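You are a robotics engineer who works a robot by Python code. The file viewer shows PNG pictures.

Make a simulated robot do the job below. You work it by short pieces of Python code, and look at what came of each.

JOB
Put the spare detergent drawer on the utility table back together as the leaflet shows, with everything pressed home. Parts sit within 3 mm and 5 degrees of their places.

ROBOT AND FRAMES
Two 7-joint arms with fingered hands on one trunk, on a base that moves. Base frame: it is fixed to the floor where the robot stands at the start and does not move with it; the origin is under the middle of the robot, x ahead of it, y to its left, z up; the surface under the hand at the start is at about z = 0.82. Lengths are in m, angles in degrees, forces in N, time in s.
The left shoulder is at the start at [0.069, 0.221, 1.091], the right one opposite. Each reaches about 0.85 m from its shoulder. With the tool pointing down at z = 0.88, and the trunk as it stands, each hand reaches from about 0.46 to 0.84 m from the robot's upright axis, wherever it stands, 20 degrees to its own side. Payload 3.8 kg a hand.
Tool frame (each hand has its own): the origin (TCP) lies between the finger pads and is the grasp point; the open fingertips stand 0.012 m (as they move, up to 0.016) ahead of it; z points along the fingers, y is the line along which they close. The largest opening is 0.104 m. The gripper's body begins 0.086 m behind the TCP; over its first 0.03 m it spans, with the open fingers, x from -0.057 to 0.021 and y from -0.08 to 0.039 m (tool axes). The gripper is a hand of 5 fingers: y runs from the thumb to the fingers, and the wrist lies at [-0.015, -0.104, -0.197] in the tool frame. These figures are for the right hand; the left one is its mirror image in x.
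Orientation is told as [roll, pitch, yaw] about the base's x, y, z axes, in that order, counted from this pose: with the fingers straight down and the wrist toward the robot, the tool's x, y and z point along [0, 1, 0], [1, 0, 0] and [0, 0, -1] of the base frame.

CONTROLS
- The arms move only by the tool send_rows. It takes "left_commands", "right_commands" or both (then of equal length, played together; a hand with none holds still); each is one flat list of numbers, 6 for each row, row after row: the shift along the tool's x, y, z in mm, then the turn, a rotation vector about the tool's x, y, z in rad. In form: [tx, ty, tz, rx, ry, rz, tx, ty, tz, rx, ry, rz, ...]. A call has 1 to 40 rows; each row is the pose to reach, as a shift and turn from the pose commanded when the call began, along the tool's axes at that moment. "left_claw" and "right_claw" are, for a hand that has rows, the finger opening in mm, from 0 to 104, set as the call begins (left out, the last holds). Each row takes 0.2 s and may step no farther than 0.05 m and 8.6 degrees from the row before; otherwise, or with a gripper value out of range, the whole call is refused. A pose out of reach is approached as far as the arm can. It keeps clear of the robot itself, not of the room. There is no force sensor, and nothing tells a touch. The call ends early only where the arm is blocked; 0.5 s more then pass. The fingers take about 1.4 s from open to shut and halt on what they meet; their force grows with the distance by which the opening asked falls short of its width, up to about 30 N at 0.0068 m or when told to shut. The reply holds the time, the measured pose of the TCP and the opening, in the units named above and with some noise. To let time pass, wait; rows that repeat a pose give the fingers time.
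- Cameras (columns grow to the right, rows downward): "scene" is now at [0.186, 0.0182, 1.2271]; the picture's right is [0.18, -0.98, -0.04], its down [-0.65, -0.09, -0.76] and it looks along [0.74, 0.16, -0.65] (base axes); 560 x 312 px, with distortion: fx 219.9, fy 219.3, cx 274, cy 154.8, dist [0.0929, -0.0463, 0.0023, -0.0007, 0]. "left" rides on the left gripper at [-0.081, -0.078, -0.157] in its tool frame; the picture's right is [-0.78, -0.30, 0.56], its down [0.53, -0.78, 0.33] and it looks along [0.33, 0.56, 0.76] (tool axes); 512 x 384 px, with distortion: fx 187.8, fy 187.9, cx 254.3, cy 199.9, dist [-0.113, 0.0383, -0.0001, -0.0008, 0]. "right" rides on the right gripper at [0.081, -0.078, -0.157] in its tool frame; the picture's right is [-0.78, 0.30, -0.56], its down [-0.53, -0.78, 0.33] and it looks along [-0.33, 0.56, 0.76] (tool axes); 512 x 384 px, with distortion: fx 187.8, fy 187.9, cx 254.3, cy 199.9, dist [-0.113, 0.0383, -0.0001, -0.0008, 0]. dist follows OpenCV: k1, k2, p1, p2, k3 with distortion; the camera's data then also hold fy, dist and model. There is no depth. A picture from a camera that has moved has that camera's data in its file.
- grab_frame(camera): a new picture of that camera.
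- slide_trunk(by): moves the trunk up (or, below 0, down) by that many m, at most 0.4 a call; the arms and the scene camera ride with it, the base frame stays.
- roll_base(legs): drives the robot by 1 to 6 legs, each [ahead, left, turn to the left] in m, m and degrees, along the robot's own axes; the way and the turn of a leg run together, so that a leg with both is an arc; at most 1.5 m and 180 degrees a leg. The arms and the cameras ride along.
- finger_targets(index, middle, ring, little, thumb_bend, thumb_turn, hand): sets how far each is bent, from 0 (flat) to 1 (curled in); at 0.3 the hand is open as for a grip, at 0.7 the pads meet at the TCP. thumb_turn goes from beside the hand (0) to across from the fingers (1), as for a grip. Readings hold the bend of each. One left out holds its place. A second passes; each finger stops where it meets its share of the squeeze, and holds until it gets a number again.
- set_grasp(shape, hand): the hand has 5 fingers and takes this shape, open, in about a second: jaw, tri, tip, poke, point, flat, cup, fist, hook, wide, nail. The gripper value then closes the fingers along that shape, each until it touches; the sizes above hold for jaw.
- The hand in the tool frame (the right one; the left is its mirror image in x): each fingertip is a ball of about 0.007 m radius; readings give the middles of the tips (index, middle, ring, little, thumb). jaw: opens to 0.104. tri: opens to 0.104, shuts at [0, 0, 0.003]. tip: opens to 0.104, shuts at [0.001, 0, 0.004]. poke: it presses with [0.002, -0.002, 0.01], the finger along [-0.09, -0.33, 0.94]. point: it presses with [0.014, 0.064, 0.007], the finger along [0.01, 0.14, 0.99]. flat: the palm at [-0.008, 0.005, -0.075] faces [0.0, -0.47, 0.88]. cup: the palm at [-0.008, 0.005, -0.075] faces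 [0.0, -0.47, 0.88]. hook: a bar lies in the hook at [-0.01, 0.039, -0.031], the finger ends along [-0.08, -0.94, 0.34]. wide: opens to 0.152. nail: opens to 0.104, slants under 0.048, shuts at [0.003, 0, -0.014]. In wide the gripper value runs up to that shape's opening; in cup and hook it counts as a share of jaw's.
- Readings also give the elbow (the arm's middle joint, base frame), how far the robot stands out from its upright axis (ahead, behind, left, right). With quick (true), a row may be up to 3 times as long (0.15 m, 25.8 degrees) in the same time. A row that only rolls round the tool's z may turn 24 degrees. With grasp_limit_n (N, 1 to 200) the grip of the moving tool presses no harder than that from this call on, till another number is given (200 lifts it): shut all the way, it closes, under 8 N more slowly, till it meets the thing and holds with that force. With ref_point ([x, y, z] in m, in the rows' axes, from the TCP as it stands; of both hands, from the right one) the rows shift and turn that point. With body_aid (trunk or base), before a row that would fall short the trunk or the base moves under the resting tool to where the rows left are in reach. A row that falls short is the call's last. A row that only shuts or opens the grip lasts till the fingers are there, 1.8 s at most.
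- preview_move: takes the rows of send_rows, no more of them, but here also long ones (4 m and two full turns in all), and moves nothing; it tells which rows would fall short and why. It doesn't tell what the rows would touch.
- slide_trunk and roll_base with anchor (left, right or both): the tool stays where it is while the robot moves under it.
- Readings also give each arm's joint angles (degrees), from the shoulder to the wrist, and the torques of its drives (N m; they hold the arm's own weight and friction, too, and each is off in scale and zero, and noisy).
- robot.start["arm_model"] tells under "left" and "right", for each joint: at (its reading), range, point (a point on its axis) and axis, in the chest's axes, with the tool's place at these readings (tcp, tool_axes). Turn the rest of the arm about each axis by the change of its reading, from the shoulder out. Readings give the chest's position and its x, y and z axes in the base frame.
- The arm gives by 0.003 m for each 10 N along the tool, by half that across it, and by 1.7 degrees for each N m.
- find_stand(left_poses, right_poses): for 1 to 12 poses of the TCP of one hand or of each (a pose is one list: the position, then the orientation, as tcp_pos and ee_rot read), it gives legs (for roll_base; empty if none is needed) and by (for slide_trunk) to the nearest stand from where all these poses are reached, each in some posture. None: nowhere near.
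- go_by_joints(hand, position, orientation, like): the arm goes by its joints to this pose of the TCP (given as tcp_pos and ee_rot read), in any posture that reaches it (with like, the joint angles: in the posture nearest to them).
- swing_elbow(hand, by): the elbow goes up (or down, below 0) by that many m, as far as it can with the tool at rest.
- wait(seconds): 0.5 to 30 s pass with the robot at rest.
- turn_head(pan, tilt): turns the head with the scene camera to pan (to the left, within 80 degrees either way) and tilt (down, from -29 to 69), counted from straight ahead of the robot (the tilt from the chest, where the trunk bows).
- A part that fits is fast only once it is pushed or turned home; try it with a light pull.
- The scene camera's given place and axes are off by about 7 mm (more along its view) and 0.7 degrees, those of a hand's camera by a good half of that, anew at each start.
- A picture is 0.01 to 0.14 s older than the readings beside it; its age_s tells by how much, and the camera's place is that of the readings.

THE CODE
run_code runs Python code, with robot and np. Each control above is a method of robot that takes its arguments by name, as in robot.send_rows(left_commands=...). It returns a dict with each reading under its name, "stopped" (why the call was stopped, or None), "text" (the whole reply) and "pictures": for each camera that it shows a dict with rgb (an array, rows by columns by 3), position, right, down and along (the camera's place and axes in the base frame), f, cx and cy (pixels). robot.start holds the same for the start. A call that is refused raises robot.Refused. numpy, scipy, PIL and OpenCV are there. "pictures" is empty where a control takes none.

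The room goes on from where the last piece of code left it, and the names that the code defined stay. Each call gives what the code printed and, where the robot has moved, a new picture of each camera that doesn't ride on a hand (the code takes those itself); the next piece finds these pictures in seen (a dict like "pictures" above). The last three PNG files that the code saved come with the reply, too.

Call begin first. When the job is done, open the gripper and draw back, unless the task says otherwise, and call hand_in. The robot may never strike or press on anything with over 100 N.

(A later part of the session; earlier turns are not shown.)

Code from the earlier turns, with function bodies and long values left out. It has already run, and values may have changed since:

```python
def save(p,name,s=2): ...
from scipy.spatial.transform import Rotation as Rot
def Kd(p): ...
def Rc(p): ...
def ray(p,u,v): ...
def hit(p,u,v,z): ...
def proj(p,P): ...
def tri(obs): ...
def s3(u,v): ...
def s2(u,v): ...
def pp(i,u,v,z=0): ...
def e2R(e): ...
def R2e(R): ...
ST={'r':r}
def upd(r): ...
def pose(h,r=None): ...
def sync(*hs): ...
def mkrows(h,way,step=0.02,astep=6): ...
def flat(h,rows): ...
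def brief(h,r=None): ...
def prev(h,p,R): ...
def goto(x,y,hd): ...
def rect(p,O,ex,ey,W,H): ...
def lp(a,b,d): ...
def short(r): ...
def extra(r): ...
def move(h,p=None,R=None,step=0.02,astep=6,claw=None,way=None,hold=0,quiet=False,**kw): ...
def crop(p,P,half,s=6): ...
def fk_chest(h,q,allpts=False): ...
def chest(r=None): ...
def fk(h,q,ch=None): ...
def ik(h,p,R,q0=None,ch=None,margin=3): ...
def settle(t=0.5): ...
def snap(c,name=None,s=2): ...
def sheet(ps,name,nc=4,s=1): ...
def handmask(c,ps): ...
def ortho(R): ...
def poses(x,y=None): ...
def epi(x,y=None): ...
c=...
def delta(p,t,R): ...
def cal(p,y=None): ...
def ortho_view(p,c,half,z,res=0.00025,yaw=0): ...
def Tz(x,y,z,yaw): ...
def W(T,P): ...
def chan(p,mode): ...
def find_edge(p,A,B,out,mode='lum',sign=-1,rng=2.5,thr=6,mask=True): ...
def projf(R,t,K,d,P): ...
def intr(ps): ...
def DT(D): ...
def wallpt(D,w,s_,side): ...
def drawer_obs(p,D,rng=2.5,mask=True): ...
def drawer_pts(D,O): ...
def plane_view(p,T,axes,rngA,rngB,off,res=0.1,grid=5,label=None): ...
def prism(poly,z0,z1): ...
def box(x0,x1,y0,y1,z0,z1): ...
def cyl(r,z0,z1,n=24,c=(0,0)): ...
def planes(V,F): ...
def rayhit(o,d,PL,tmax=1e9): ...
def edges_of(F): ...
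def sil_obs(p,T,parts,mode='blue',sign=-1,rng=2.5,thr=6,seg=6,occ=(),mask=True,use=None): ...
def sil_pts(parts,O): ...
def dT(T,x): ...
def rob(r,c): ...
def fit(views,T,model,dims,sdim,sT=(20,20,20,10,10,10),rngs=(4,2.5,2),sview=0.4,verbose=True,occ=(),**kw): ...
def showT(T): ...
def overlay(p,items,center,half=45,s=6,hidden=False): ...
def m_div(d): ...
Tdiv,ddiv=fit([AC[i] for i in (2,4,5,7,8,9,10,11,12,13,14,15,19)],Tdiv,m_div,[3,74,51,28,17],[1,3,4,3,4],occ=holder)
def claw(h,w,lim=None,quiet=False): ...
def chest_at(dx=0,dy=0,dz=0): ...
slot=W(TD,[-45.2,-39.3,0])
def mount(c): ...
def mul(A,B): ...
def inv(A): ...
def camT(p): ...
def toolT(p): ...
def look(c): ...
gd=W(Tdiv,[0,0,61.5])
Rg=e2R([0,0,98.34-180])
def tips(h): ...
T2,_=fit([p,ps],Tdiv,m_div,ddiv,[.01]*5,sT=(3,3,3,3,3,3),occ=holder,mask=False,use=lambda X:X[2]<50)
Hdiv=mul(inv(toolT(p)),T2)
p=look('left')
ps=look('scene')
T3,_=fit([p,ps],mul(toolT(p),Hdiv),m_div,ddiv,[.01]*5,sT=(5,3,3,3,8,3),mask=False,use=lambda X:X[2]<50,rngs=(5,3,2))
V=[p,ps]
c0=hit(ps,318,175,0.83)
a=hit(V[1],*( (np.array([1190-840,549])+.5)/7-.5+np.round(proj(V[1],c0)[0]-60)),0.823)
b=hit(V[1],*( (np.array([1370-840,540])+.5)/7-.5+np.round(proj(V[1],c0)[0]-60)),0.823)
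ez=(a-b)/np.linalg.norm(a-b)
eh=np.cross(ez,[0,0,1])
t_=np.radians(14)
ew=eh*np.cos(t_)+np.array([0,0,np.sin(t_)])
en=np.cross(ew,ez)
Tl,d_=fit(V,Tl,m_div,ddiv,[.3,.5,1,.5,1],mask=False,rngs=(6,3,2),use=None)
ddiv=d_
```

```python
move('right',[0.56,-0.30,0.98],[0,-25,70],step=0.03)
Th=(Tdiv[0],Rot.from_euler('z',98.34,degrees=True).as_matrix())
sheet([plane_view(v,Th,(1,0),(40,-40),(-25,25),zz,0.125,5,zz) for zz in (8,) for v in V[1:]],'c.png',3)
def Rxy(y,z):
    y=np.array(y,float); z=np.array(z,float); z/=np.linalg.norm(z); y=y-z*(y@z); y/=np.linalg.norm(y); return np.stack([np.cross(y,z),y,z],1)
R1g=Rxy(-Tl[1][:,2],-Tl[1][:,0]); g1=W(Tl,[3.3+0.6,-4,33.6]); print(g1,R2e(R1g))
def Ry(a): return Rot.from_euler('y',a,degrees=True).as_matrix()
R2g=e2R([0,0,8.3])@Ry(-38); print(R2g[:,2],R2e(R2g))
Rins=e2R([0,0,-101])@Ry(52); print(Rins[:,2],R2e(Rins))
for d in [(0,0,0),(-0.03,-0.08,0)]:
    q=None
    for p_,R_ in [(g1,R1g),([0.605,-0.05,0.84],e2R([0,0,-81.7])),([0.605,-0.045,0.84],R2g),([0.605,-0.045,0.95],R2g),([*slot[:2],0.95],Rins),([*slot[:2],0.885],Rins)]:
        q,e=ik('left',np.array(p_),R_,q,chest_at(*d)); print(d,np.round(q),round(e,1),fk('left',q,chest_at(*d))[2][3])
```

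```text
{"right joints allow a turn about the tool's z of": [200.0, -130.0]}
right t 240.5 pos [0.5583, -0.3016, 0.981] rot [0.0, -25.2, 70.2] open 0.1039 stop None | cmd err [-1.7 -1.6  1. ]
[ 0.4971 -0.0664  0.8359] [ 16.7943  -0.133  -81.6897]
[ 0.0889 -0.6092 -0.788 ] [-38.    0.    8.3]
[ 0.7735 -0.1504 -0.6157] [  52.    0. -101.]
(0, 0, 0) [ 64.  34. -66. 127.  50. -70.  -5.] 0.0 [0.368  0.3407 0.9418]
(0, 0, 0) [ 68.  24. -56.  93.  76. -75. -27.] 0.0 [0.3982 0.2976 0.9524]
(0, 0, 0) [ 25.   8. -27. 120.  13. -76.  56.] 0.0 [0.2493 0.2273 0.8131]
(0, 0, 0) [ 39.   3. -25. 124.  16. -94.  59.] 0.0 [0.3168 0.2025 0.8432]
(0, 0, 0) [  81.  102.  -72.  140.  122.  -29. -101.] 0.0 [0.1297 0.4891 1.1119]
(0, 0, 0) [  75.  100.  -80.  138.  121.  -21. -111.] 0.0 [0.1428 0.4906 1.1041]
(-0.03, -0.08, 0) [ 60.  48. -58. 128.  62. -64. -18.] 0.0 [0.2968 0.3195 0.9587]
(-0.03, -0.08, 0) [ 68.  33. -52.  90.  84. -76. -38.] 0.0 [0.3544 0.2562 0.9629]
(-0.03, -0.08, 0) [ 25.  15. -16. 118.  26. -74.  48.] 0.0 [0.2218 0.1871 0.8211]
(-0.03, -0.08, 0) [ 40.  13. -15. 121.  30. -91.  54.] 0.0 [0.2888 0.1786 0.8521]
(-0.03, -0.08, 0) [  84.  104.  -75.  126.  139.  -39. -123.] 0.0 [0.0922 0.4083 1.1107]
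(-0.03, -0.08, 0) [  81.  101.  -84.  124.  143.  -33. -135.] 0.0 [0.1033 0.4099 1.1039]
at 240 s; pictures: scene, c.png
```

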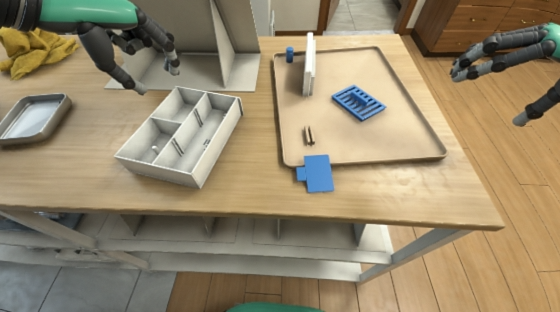

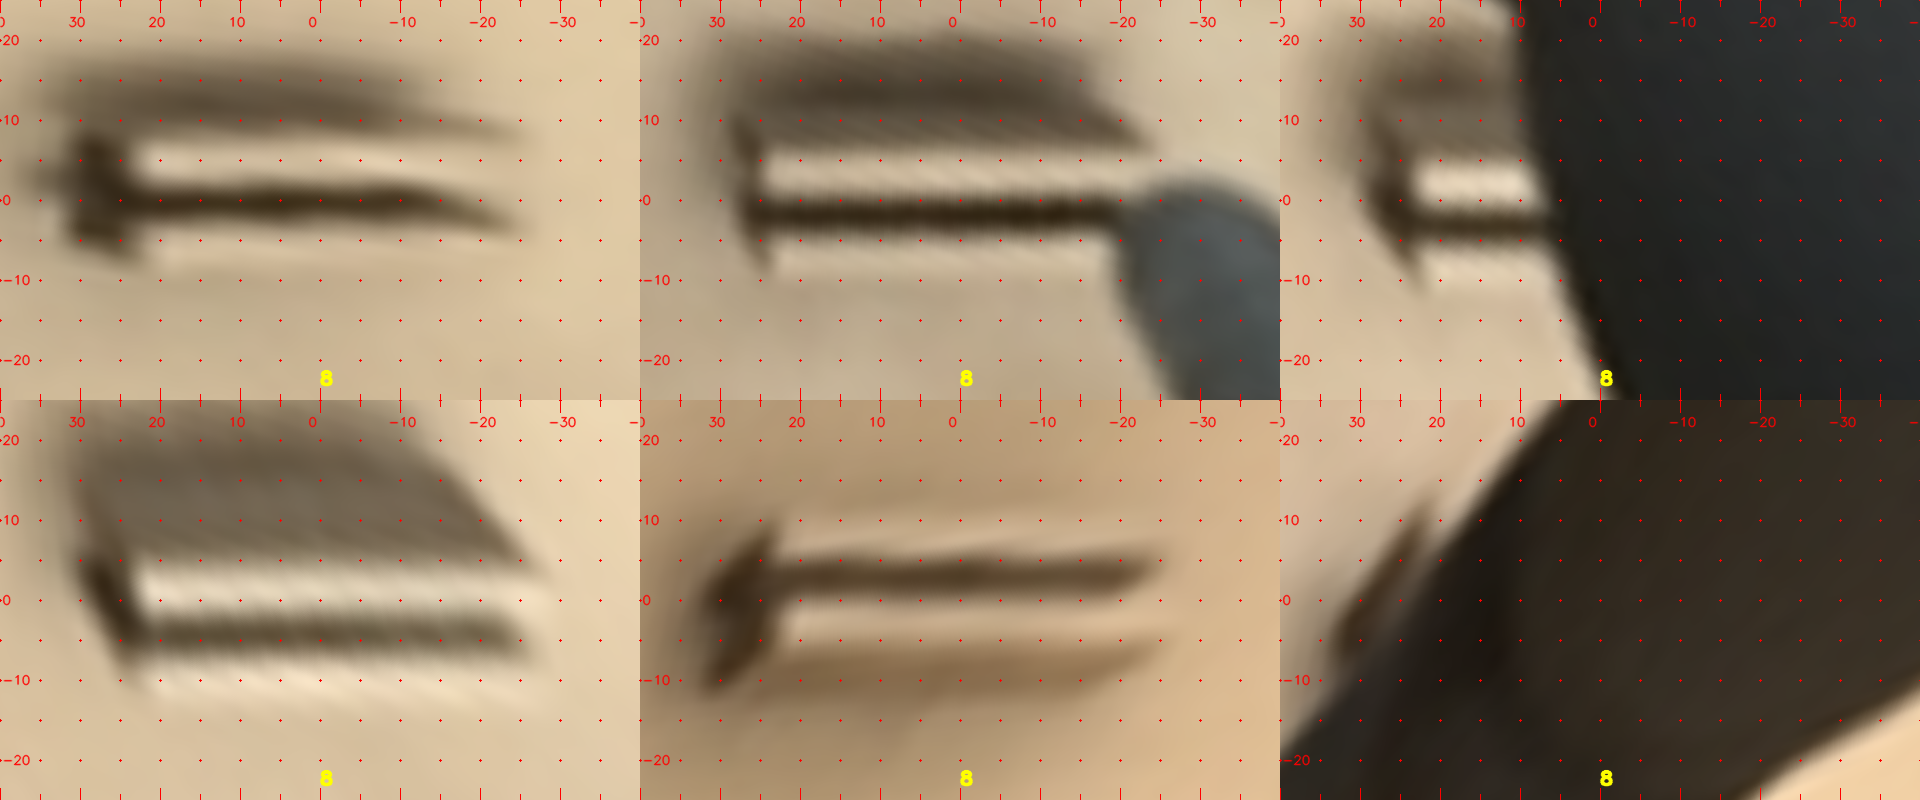

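```python
upd(robot.turn_head(pan=0,tilt=50))
move('left',g1-R1g[:,2]*0.06,R1g,step=0.025,claw=82); claw('left',82)
move('left',g1-R1g[:,2]*0.02,R1g,step=0.008); settle(); print(ST['r']['left_elbow'])
p=look('left'); ps=look('scene'); print(showT(mul(inv(Tl),toolT(p))), ST['r']['left_fingertips'])
def balls(h,ids=(0,1,4)): return [cyl(7,z-.1,z+.1,16,(x,y)) for x,y,z in np.array(ST['r'][h+'_fingertips'])[list(ids)]*1000]
T2,_=fit([p,ps],Tl,m_div,ddiv,[.01]*5,sT=(3,3,3,.3,.3,.3),mask=False)
sheet([overlay(p,[(Tl,m_div(ddiv),(255,0,0)),((g1,R1g),balls('left'),(0,255,0))],g1,75,6),overlay(ps,[(Tl,m_div(ddiv),(255,0,0)),((g1,R1g),balls('left'),(0,255,0))],g1,45,10)],'c.png',2)
```

```text
{"left joints allow a turn about the tool's z of": [190.0, -70.0]}
left t 244.7 pos [0.4786, -0.0688, 0.8931] rot [16.9, -0.2, -81.5] open 0.0835 stop None | cmd err [-1.4 -0.1 -0.2]
tri 82 0.0835 [0.39, 0.39, 0.95, 0.96, 0.37, 0.98] [[-8.0, 48.2, 4.6], [9.1, 48.4, 4.2], [24.9, -6.7, -55.8], [36.3, -8.9, -61.0], [0.3, -49.1, 2.8]]
{"left joints allow a turn about the tool's z of": [190.0, -110.0]}
left t 246.8 pos [0.491, -0.067, 0.8547] rot [16.8, -0.3, -81.5] open 0.0835 stop None | cmd err [-0.4  0.2 -0.3]
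[0.3736, 0.341, 0.9476]
(array([23.7, -4.4, 34.1]), array([-90.07,  -0.27,  90.03])) [[-0.008, 0.0482, 0.0046], [0.0091, 0.0484, 0.0042], [0.0249, -0.0067, -0.0558], [0.0363, -0.0089, -0.061], [0.0003, -0.0491, 0.0028]]
n [38, 24] med 0.1 d [-1.49  0.22 -0.33 -0.17  0.03  0.07] sd [0.59 0.35 0.34 0.17 0.27 0.26] dims [ 3.48 73.95 49.45 27.32 17.92]
at 247 s; pictures: scene, c.png
```

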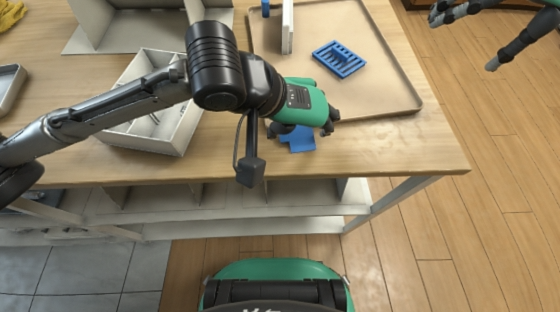

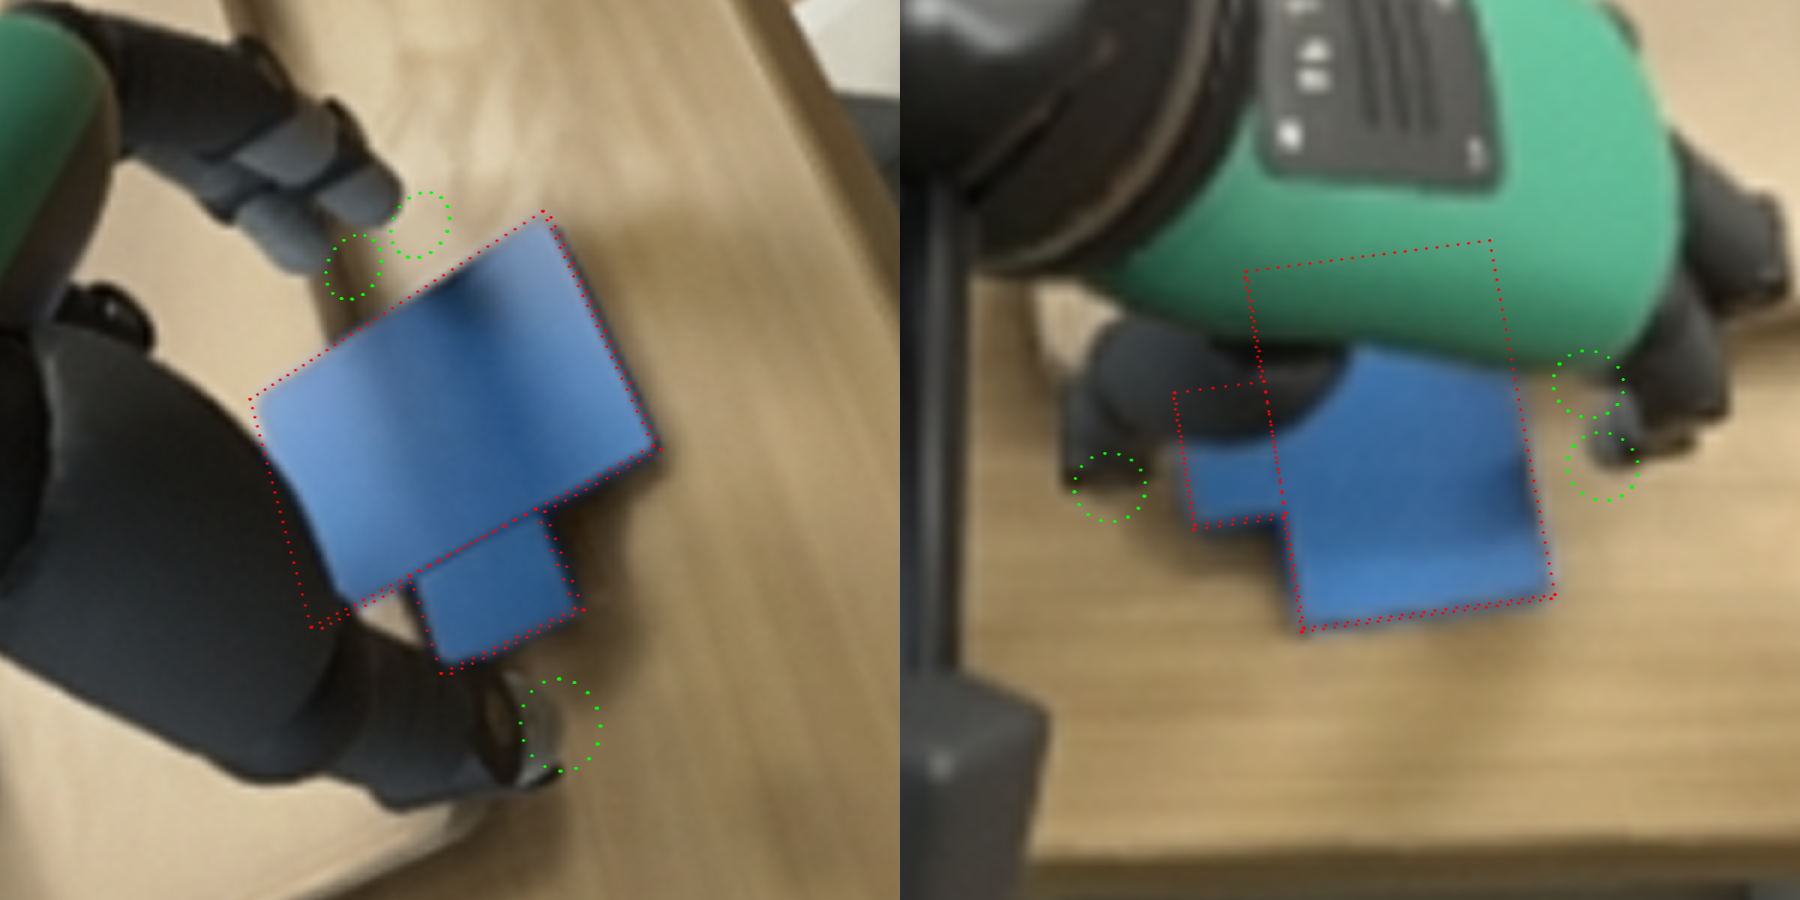

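```python
g1=W(Tl,[3.3,-4,33.6])
move('left',g1,R1g,step=0.005,claw=76); settle()
upd(robot.set_grasp(shape='tri',hand='right')); claw('right',10,quiet=True)
print(prev('right',[0.56,-0.19,0.88],[0,-58,85])[:120])
move('right',[0.56,-0.19,0.88],[0,-58,85],step=0.02); settle()
p=look('left'); pr=look('right'); print(showT(mul(inv(Tl),toolT(p))), ST['r']['left_fingertips'],pr['position'],ST['r']['right_elbow'])
sheet([overlay(p,[(Tl,m_div(ddiv),(255,0,0))],g1,75,6),overlay(pr,[(Tl,m_div(ddiv),(255,0,0)),(toolT(p),balls('left'),(0,255,0))],g1,45,10)],'c.png',2)
```

```text
{"left joints allow a turn about the tool's z of": [190.0, -110.0]}
left t 248.6 pos [0.4959, -0.0667, 0.836] rot [16.8, -0.3, -81.5] open 0.0764 stop None | cmd err [-1.4 -0.4  0.7]
every row is in reach
right fingertips at the last pose, as now bent (base frame): [[0.552, -0.18, 0.888], [0.57, -0.181
{"right joints allow a turn about the tool's z of": [150.0, -110.0]}
right t 255.2 pos [0.5595, -0.19, 0.8799] rot [-0.3, -58.1, 85.4] open 0.0096 stop None | cmd err [-0.5  0.  -0.1]
(array([ 3.9, -4.9, 33.6]), array([-90.03,  -0.26,  90.03])) [[-0.0082, 0.0449, 0.004], [0.0085, 0.0444, 0.0046], [0.0245, -0.0072, -0.0551], [0.0359, -0.0084, -0.0621], [0.0003, -0.046, 0.002]] [ 0.4648 -0.3566  0.8992] [0.2369, -0.489, 0.9494]
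at 256 s; pictures: scene, c.png
```

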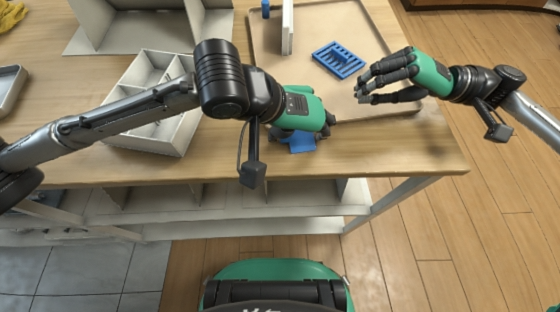

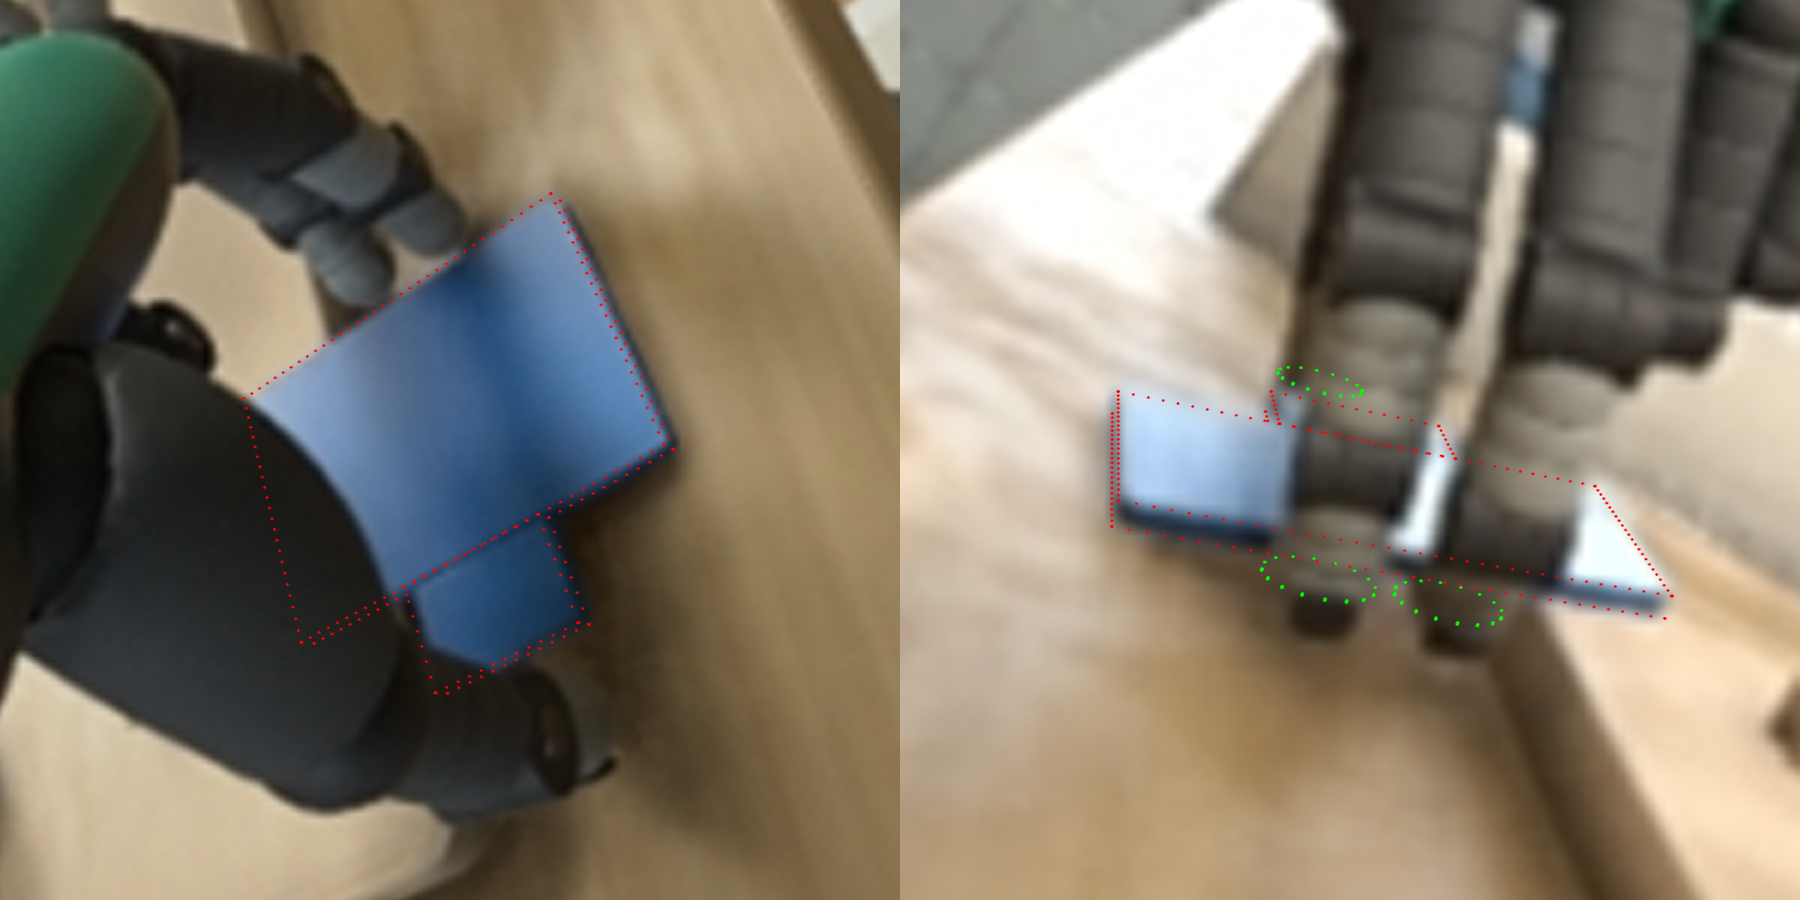

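```python
claw('left',0,lim=6); settle(1.0); print(ST['r']['left_opening'],ST['r']['left_fingertips'])
p=look('left'); pr=look('right')
T2,_=fit([p,pr],Tl,m_div,ddiv,[.01]*5,sT=(3,3,3,3,3,3),mask=False)
sheet([overlay(p,[(T2,m_div(ddiv),(255,0,0))],g1,75,6),overlay(pr,[(T2,m_div(ddiv),(255,0,0)),(toolT(p),balls('left'),(0,255,0))],g1,45,10)],'c.png',2)
```

```text
tri 0 0.0638 [0.46, 0.46, 0.99, 1.0, 0.45, 0.99] [[-8.3, 38.5, 4.3], [7.9, 38.3, 3.6], [25.0, -8.1, -60.4], [35.6, -8.2, -67.5], [0.3, -40.7, 2.9]]
0.0637 [[-0.0083, 0.0385, 0.0043], [0.0079, 0.0383, 0.0036], [0.0259, -0.0055, -0.0654], [0.0368, -0.0067, -0.0703], [0.0003, -0.0407, 0.0029]]
n [28, 25] med 0.12 d [-0.1  -0.44  1.76  0.26  0.54  0.06] sd [0.37 0.34 0.43 0.22 0.32 0.27] dims [ 3.48 73.95 49.45 27.32 17.92]
at 258 s; pictures: scene, c.png
```

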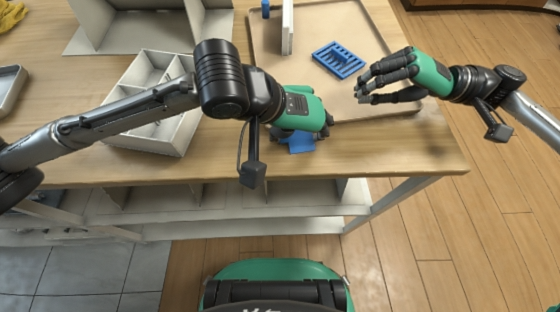

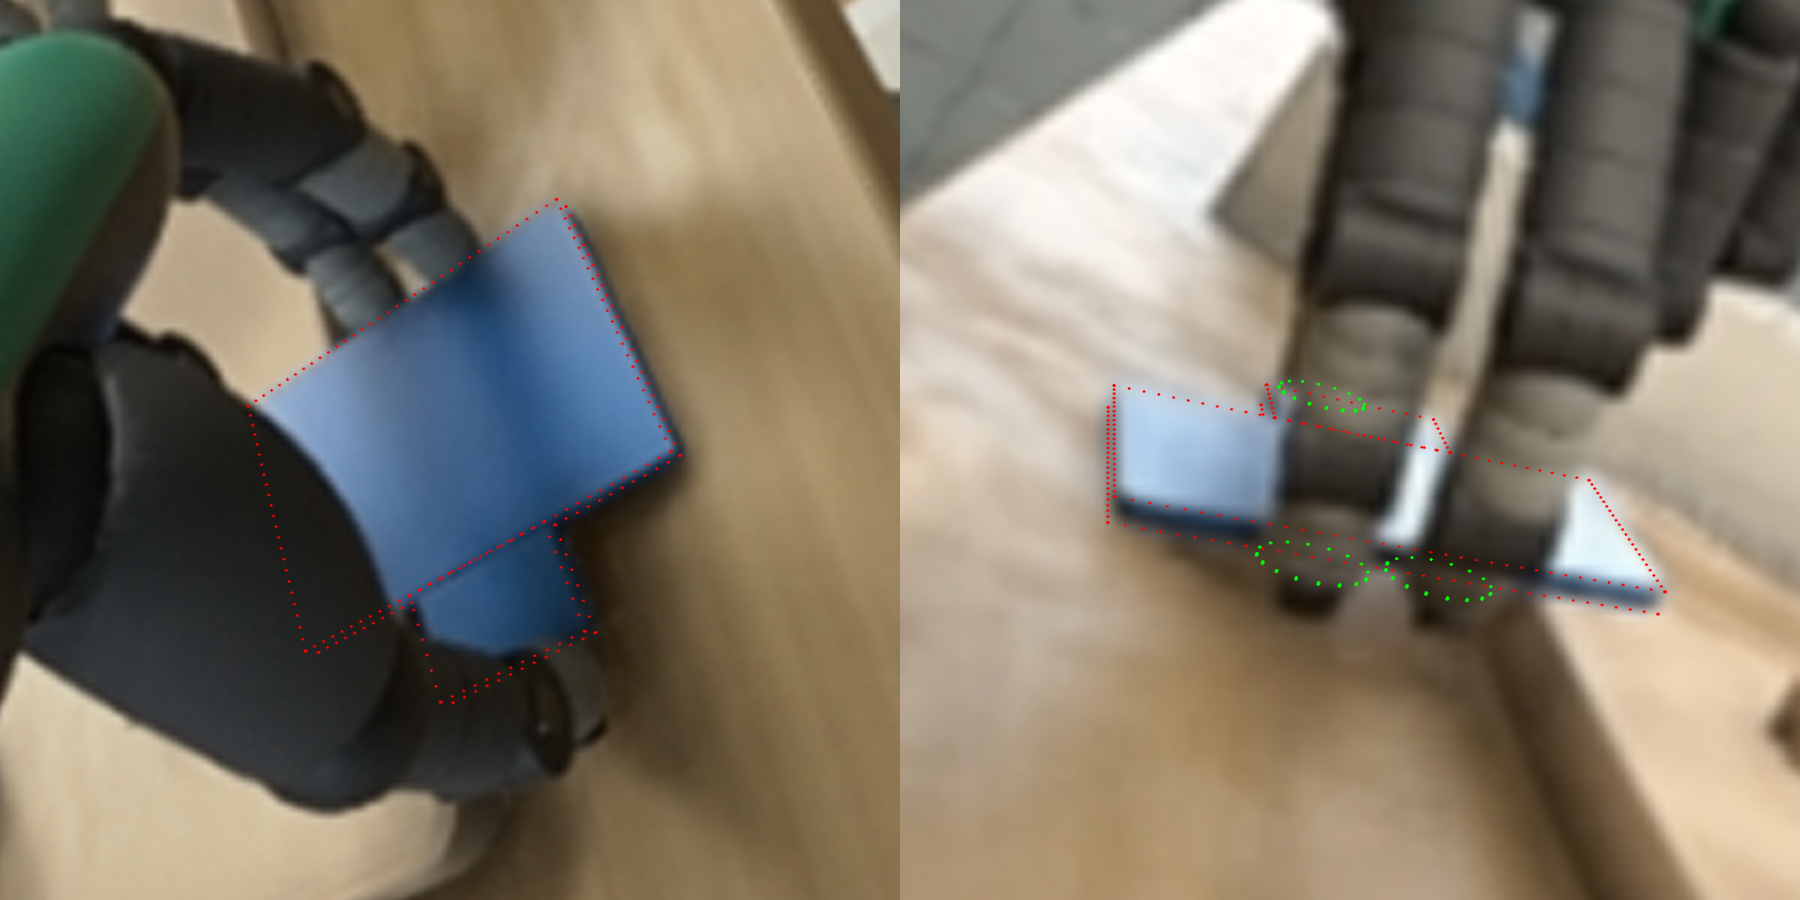

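```python
Hdiv=mul(inv(toolT(p)),T2); print(showT(Hdiv))
move('left',g1+[0,0,0.006],R1g,step=0.002); settle(2); print(ST['r']['left_opening'],ST['r']['left_fingertips'])
p=look('left'); pr=look('right')
T2,_=fit([p,pr],mul(toolT(p),Hdiv),m_div,ddiv,[.01]*5,sT=(3,3,3,3,3,3),mask=False)
sheet([overlay(p,[(T2,m_div(ddiv),(255,0,0))],g1,75,6),overlay(pr,[(T2,m_div(ddiv),(255,0,0)),(toolT(p),balls('left'),(0,255,0))],g1,45,10)],'c.png',2)
```

```text
(array([ 4.2, 31.9,  4. ]), array([177.55,  89.43,  87.55]))
{"left joints allow a turn about the tool's z of": [190.0, -110.0]}
left t 259.3 pos [0.4964, -0.0665, 0.8428] rot [16.8, -0.3, -81.5] open 0.0637 stop None | cmd err [-0.9 -0.2  1.5]
0.0637 [[-0.0083, 0.0385, 0.0043], [0.0079, 0.0383, 0.0036], [0.0242, -0.0033, -0.0665], [0.0366, -0.0048, -0.0698], [0.0003, -0.0407, 0.0029]]
n [28, 22] med 0.12 d [-0.58 -0.13 -0.19 -0.11  0.11 -0.4 ] sd [0.36 0.35 0.43 0.22 0.31 0.29] dims [ 3.48 73.95 49.45 27.32 17.92]
at 261 s; pictures: scene, c.png
```

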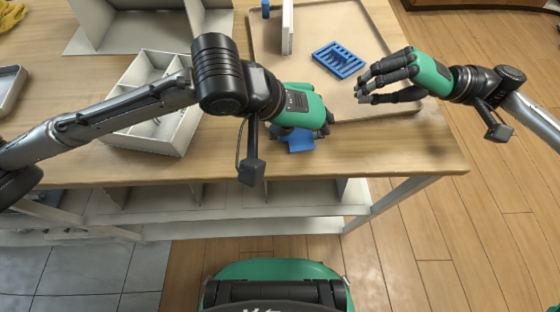

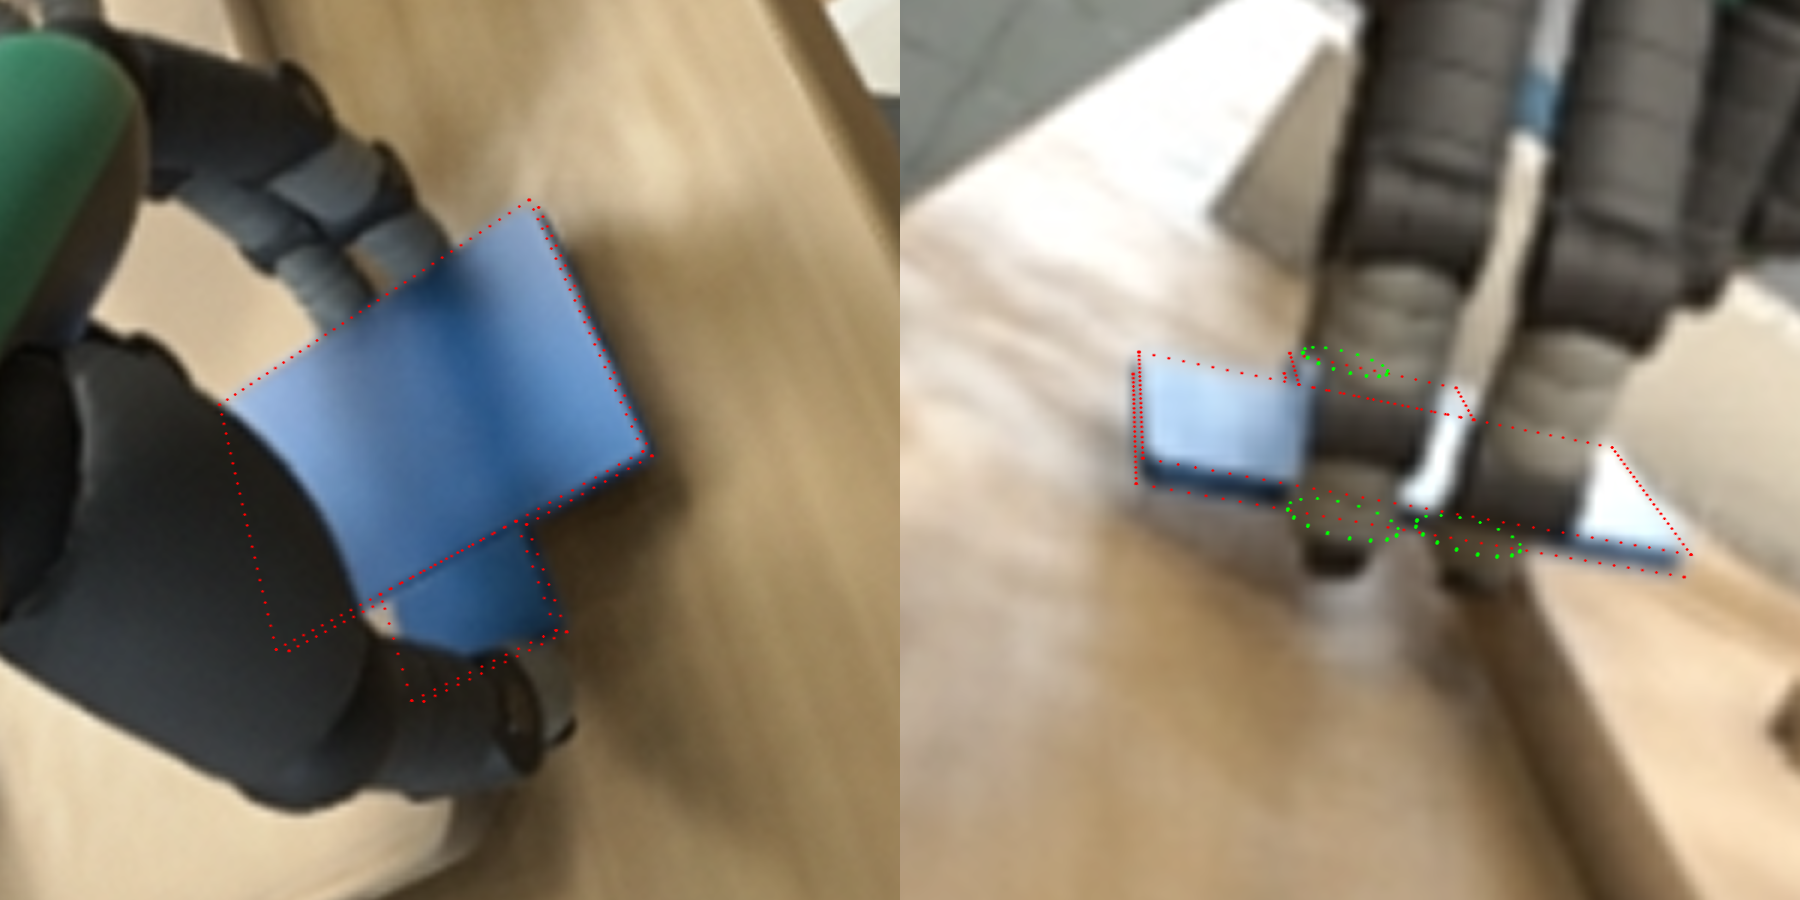

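```python
Hdiv=mul(inv(toolT(p)),T2)
move('right',[0.66,-0.21,0.90],[0,-55,85],step=0.02)
a=np.radians(8.34); Rflat=np.stack([[0,0,1],[np.cos(a),np.sin(a),0],[-np.sin(a),np.cos(a),0]],1); print(np.linalg.det(Rflat))
Tflat=(np.array([0.6054,-0.0578,0.8388])-Rflat[:,2]*0.0287,Rflat)
G=mul(Tflat,inv(Hdiv)); print(G[0],R2e(G[1]))
move('left',way=[(g1+[0.005,0,0.028],G[1]),(G[0]+[0,0,0.022],G[1]),(G[0]+[0,0,0.004],G[1])],step=0.006,astep=3); settle()
p=look('left'); pr=look('right')
T2,_=fit([p,pr],mul(toolT(p),Hdiv),m_div,ddiv,[.01]*5,sT=(3,3,3,3,3,3),mask=False); print(showT(mul(inv(Tflat),T2)))
mh=[box(-7,-2,-24.5,24.5,0,12.3),box(2,7,-24.5,24.5,0,12.3)]
c=W(T2,[0,0,30])
sheet([overlay(p,[(T2,m_div(ddiv),(255,0,0)),(Th,mh,(0,255,0))],c,75,6),overlay(pr,[(T2,m_div(ddiv),(255,0,0)),(Th,mh,(0,255,0))],c,45,10)],'c.png',2)
```

```text
{"right joints allow a turn about the tool's z of": [70.0, -50.0]}
right t 262.9 pos [0.6602, -0.2095, 0.8998] rot [-0.2, -55.1, 85.5] open 0.0096 stop None | cmd err [ 0.2  0.5 -0.2]
1.0
[ 0.6008 -0.055   0.843 ] [ -0.3785  -0.681  -81.5419]
{"left joints allow a turn about the tool's z of": [130.0, -190.0]}
left t 268.6 pos [0.6001, -0.0549, 0.8471] rot [-0.2, -0.7, -81.7] open 0.0637 stop None | cmd err [-0.7  0.1  0.1]
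n [27, 18] med 0.11 d [-0.1   0.05  0.14  0.13  0.36 -0.65] sd [0.36 0.36 0.43 0.22 0.33 0.3 ] dims [ 3.48 73.95 49.45 27.32 17.92]
(array([ 4.5, -0.8,  0.4]), array([-0.02,  0.31, -0.82]))
at 269 s; pictures: scene, c.png
```

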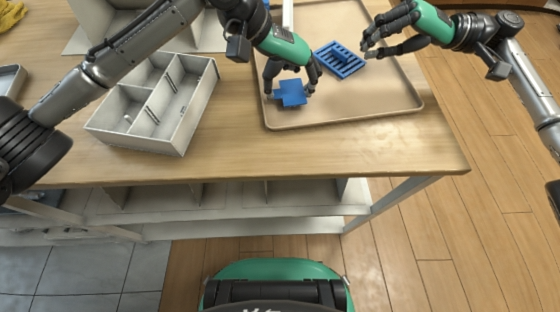

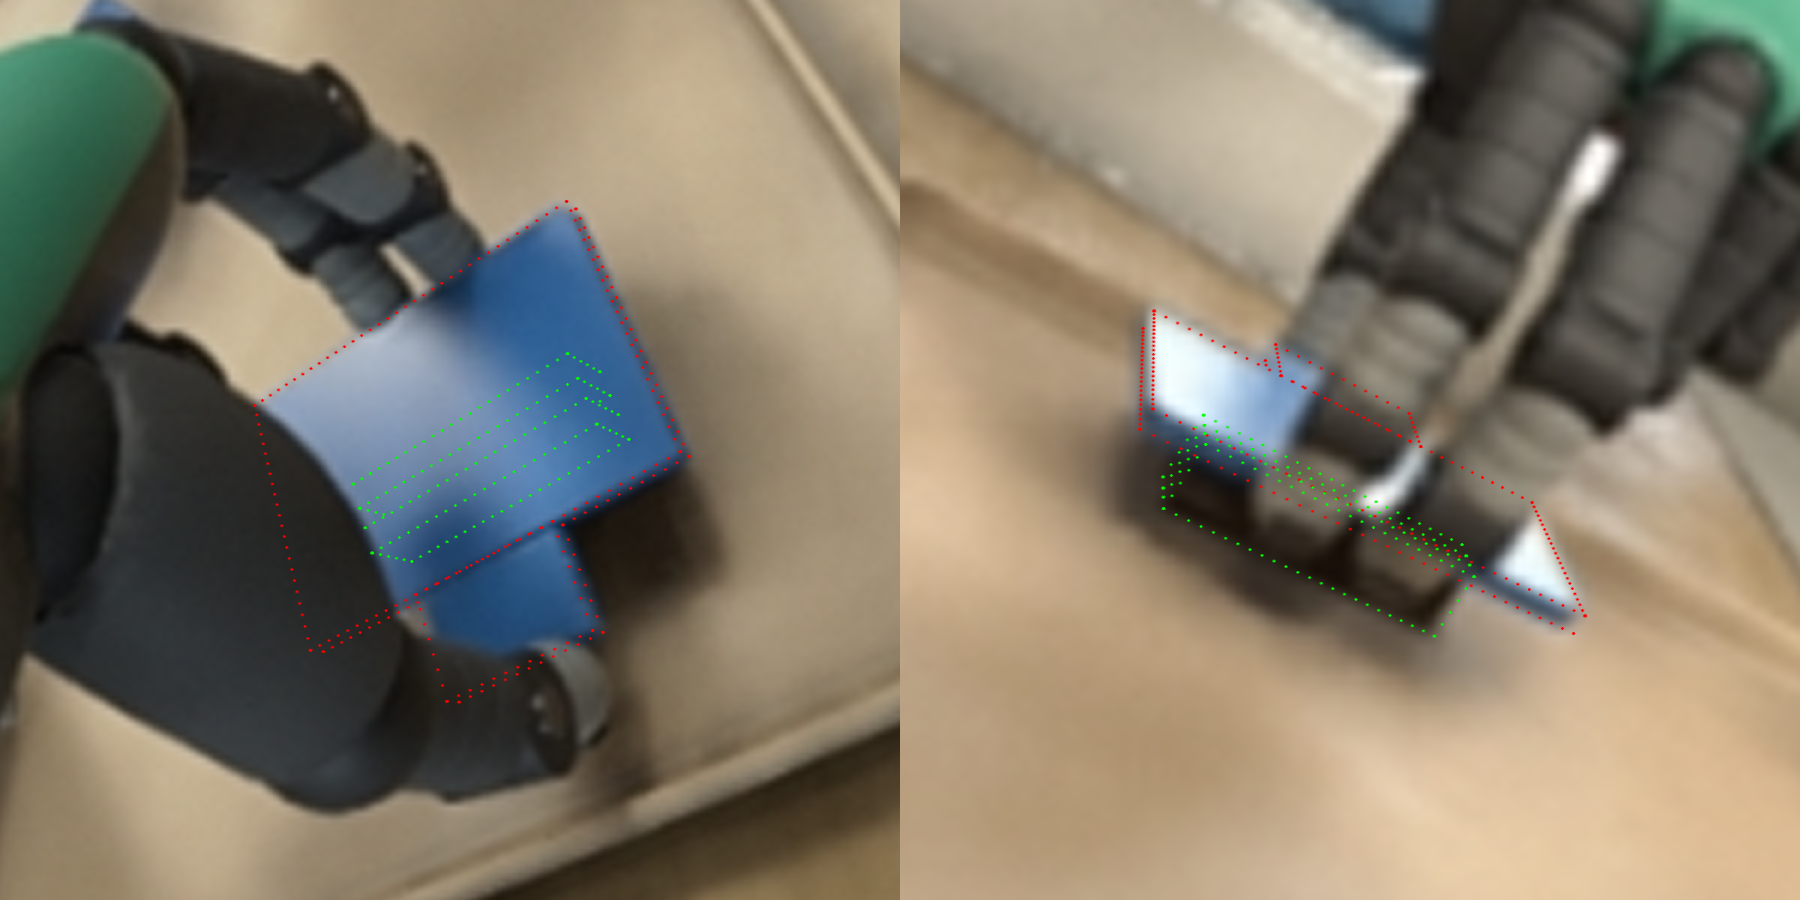

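```python
move('left',G[0]+[0,0,-0.0003],G[1],step=0.0015); settle()
claw('left',70); claw('left',80,quiet=True)
move('left',G[0]+[0,0,0.04],G[1],step=0.008); settle()
p=look('left'); pr=look('right'); ps=look('scene')
T2,_=fit([p,pr,ps],Tflat,m_div,ddiv,[.01]*5,sT=(3,3,3,3,3,3),mask=False); print(showT(mul(inv(Tflat),T2)))
Vf=[p,pr,ps]
sheet([overlay(p,[(T2,m_div(ddiv),(255,0,0))],c,75,6),overlay(pr,[(T2,m_div(ddiv),(255,0,0)),(Th,mh,(0,255,0))],c,45,10)],'c.png',2)
```

```text
{"left joints allow a turn about the tool's z of": [130.0, -190.0]}
left t 270.0 pos [0.602, -0.0548, 0.843] rot [-0.2, -0.7, -81.7] open 0.0637 stop None | cmd err [1.2 0.2 0.3]
tri 70 0.0696 [0.43, 0.43, 0.96, 0.97, 0.43, 0.99] [[-8.7, 42.1, 3.9], [8.6, 42.5, 3.0], [25.0, -7.7, -55.8], [36.7, -7.4, -62.1], [-0.1, -42.9, 2.8]]
{"left joints allow a turn about the tool's z of": [130.0, -200.0]}
left t 274.9 pos [0.6005, -0.0551, 0.8831] rot [-0.2, -0.7, -81.7] open 0.0802 stop None | cmd err [-0.3 -0.1  0.1]
n [44, 30, 45] med 0.15 d [-1.26  0.12 -0.38 -0.14  0.75  0.37] sd [0.33 0.34 0.29 0.18 0.25 0.25] dims [ 3.48 73.95 49.45 27.32 17.92]
(array([-1.3,  0.1, -0.4]), array([-0.14,  0.75,  0.37]))
at 275 s; pictures: scene, c.png
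```

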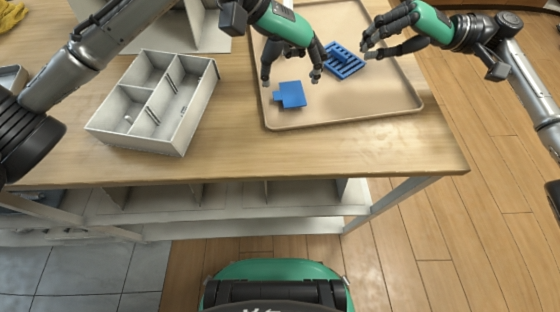

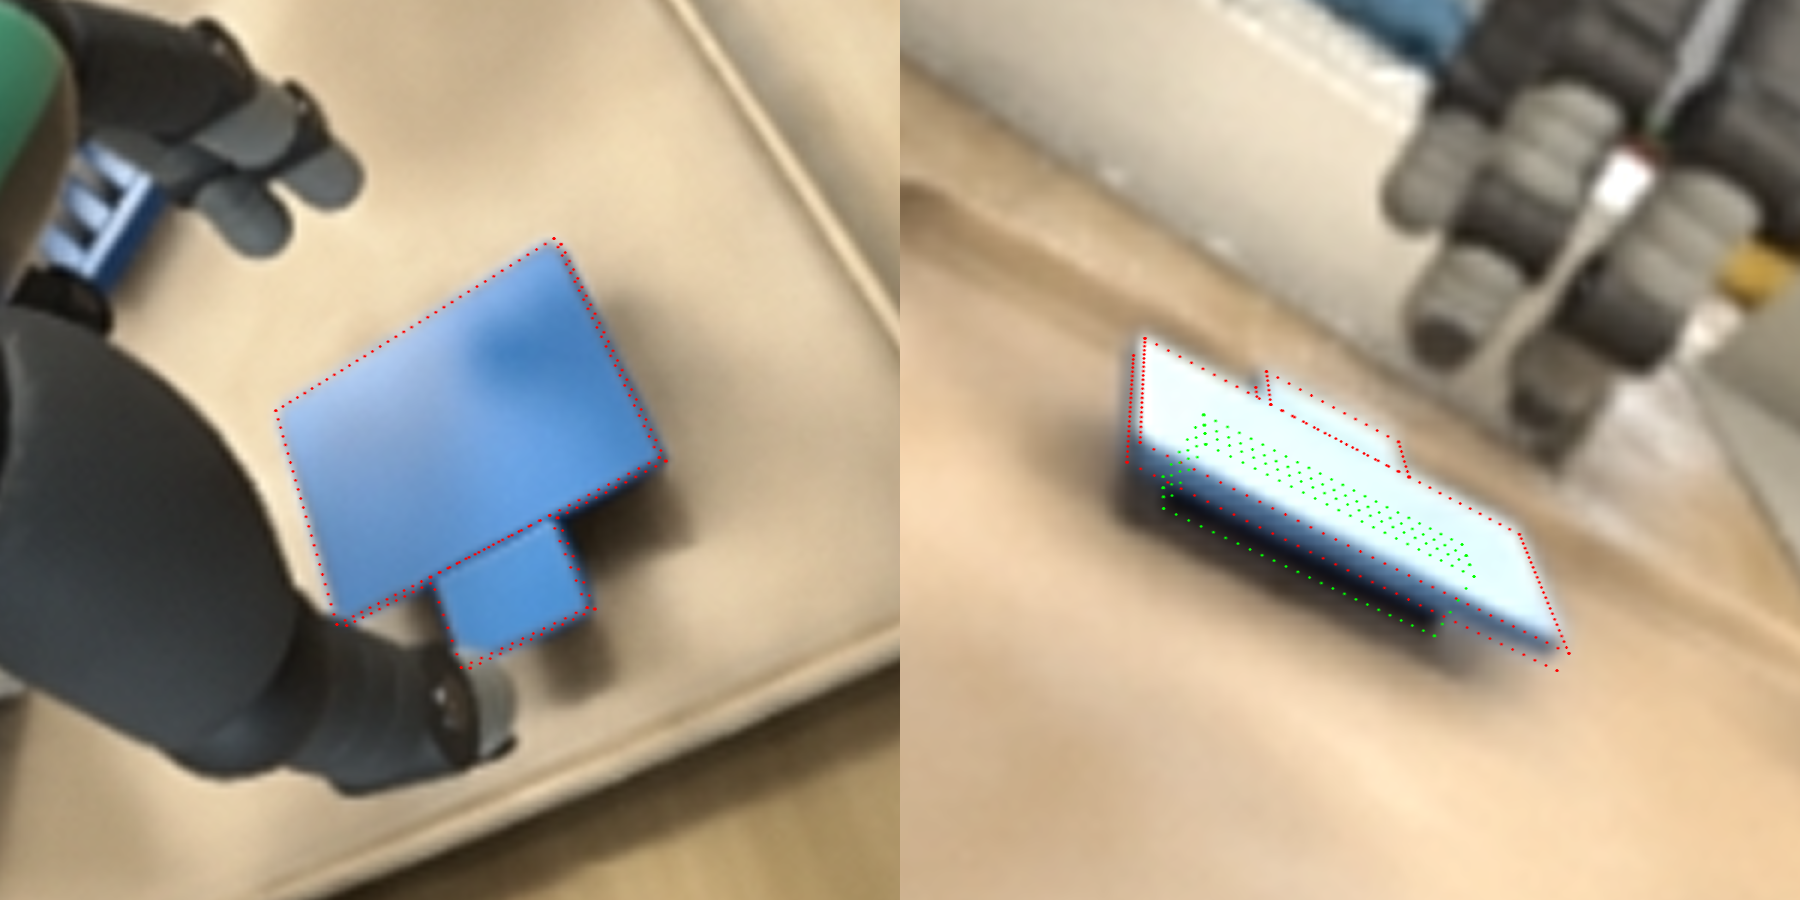

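```python
Tflat=T2
move('left',G[0]+[0,0,0.09],G[1],step=0.015)
upd(robot.set_grasp(shape='tip',hand='left'))
tp=[]
for w in (70,74,69,73): claw('left',w,quiet=True); tp.append(np.array(ST['r']['left_fingertips'])*1000)
print(np.mean(tp,0)); claw('left',86)
R2g=e2R([0,0,8.3])@Ry(-32)
pin=W(Tflat,[0,0,41]); print(pin)
g2=pin-R2g@np.array([0,-0.0007,0.0034])
print(prev('left',g2+[0,0,0.09],R2g)[:150])
move('left',g2+[0,0,0.09],R2g,step=0.02,astep=5); print(ST['r']['left_elbow'],ST['r']['left_joint angles'])
```

```text
{"left joints allow a turn about the tool's z of": [100.0, -210.0]}
left t 276.6 pos [0.5995, -0.0549, 0.9331] rot [-0.2, -0.7, -81.6] open 0.0802 stop None | cmd err [-1.3  0.1  0.1]
[[ -0.175  42.8     3.875]
 [  9.1    -4.05  -46.65 ]
 [ 25.5    -6.3   -55.3  ]
 [ 35.9    -7.7   -61.7  ]
 [ -0.075 -42.925   3.225]]
tip 86 0.0847 [0.36, 0.93, 0.95, 0.96, 0.38, 0.98] [[0.2, 50.0, 3.5], [9.3, -4.4, -47.3], [25.5, -6.3, -55.3], [35.9, -8.3, -60.5], [0.7, -50.6, 3.2]]
[ 0.6039 -0.046   0.8381]
every row is in reach
left fingertips at the last pose, as now bent (base frame): [[0.654, -0.039, 0.928], [0.595, -0.012, 0.967], [0.59, 0.005, 0.965
{"left joints allow a turn about the tool's z of": [240.0, -90.0]}
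left t 288.5 pos [0.6032, -0.0445, 0.9311] rot [-32.1, -0.2, 8.3] open 0.0847 stop None | cmd err [-1.1 -0.4  0.1]
[0.3713, 0.3264, 0.9371] [61.6, 30.4, -50.4, 121.9, 34.1, -83.6, 85.1]
at 289 s; pictures: scene
```

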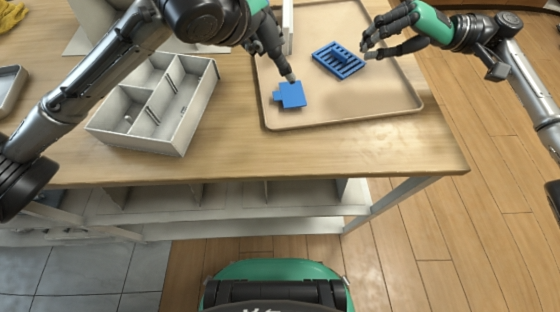

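```python
r=upd(robot.swing_elbow(hand='left',by=0.06)); print(r['left_elbow'],r['left_joint angles'],extra(r)); brief('left')
move('left',g2+[0,0,0.022],R2g,step=0.012); settle(); print(ST['r']['left_elbow'])
p=look('left'); pr=look('right'); ps=look('scene'); print(showT(mul(inv((g2,R2g)),toolT(p))))
T2,_=fit([p,pr,ps]+Vf,Tflat,m_div,ddiv,[.01]*5,sT=(3,3,3,3,.2,.2),mask=False)
T3,_=fit([p],T2,m_div,ddiv,[.01]*5,sT=(3,3,3,.2,.2,.2),mask=False)
sheet([overlay(p,[(T2,m_div(ddiv),(255,0,0)),((g2,R2g),balls('left',(0,4)),(0,255,0))],c,75,6),overlay(pr,[(T2,m_div(ddiv),(255,0,0)),(toolT(p),balls('left',(0,4)),(0,255,0))],c,45,10)],'c.png',2)
```

```text
[0.3868, 0.3566, 0.9967] [76.1, 37.8, -64.7, 121.9, 41.0, -76.1, 95.2] {}
left t 289.4 pos [0.6035, -0.0448, 0.931] rot [-32.0, -0.3, 8.2] open 0.0847 stop None | cmd err [-0.8 -0.7  0. ]
{"left joints allow a turn about the tool's z of": [50.0, -100.0]}
left t 291.1 pos [0.6045, -0.0441, 0.8617] rot [-32.0, -0.2, 8.1] open 0.0847 stop None | cmd err [ 0.2 -0.  -1.3]
[0.3695, 0.3614, 0.9697]
(array([-10.6,   0.4, -18.3]), array([-0.08,  0.01,  0.15]))
n [38, 31, 38, 44, 31, 45] med 0.15 d [-0.13  0.1   0.07  0.16  0.01 -0.  ] sd [0.23 0.24 0.21 0.12 0.13 0.14] dims [ 3.48 73.94 49.45 27.32 17.92]
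n [38] med 0.1 d [-0.97  0.32 -0.3   0.02 -0.05  0.05] sd [0.6  0.44 0.42 0.13 0.19 0.19] dims [ 3.48 73.95 49.45 27.32 17.92]
at 292 s; pictures: scene, c.png
```

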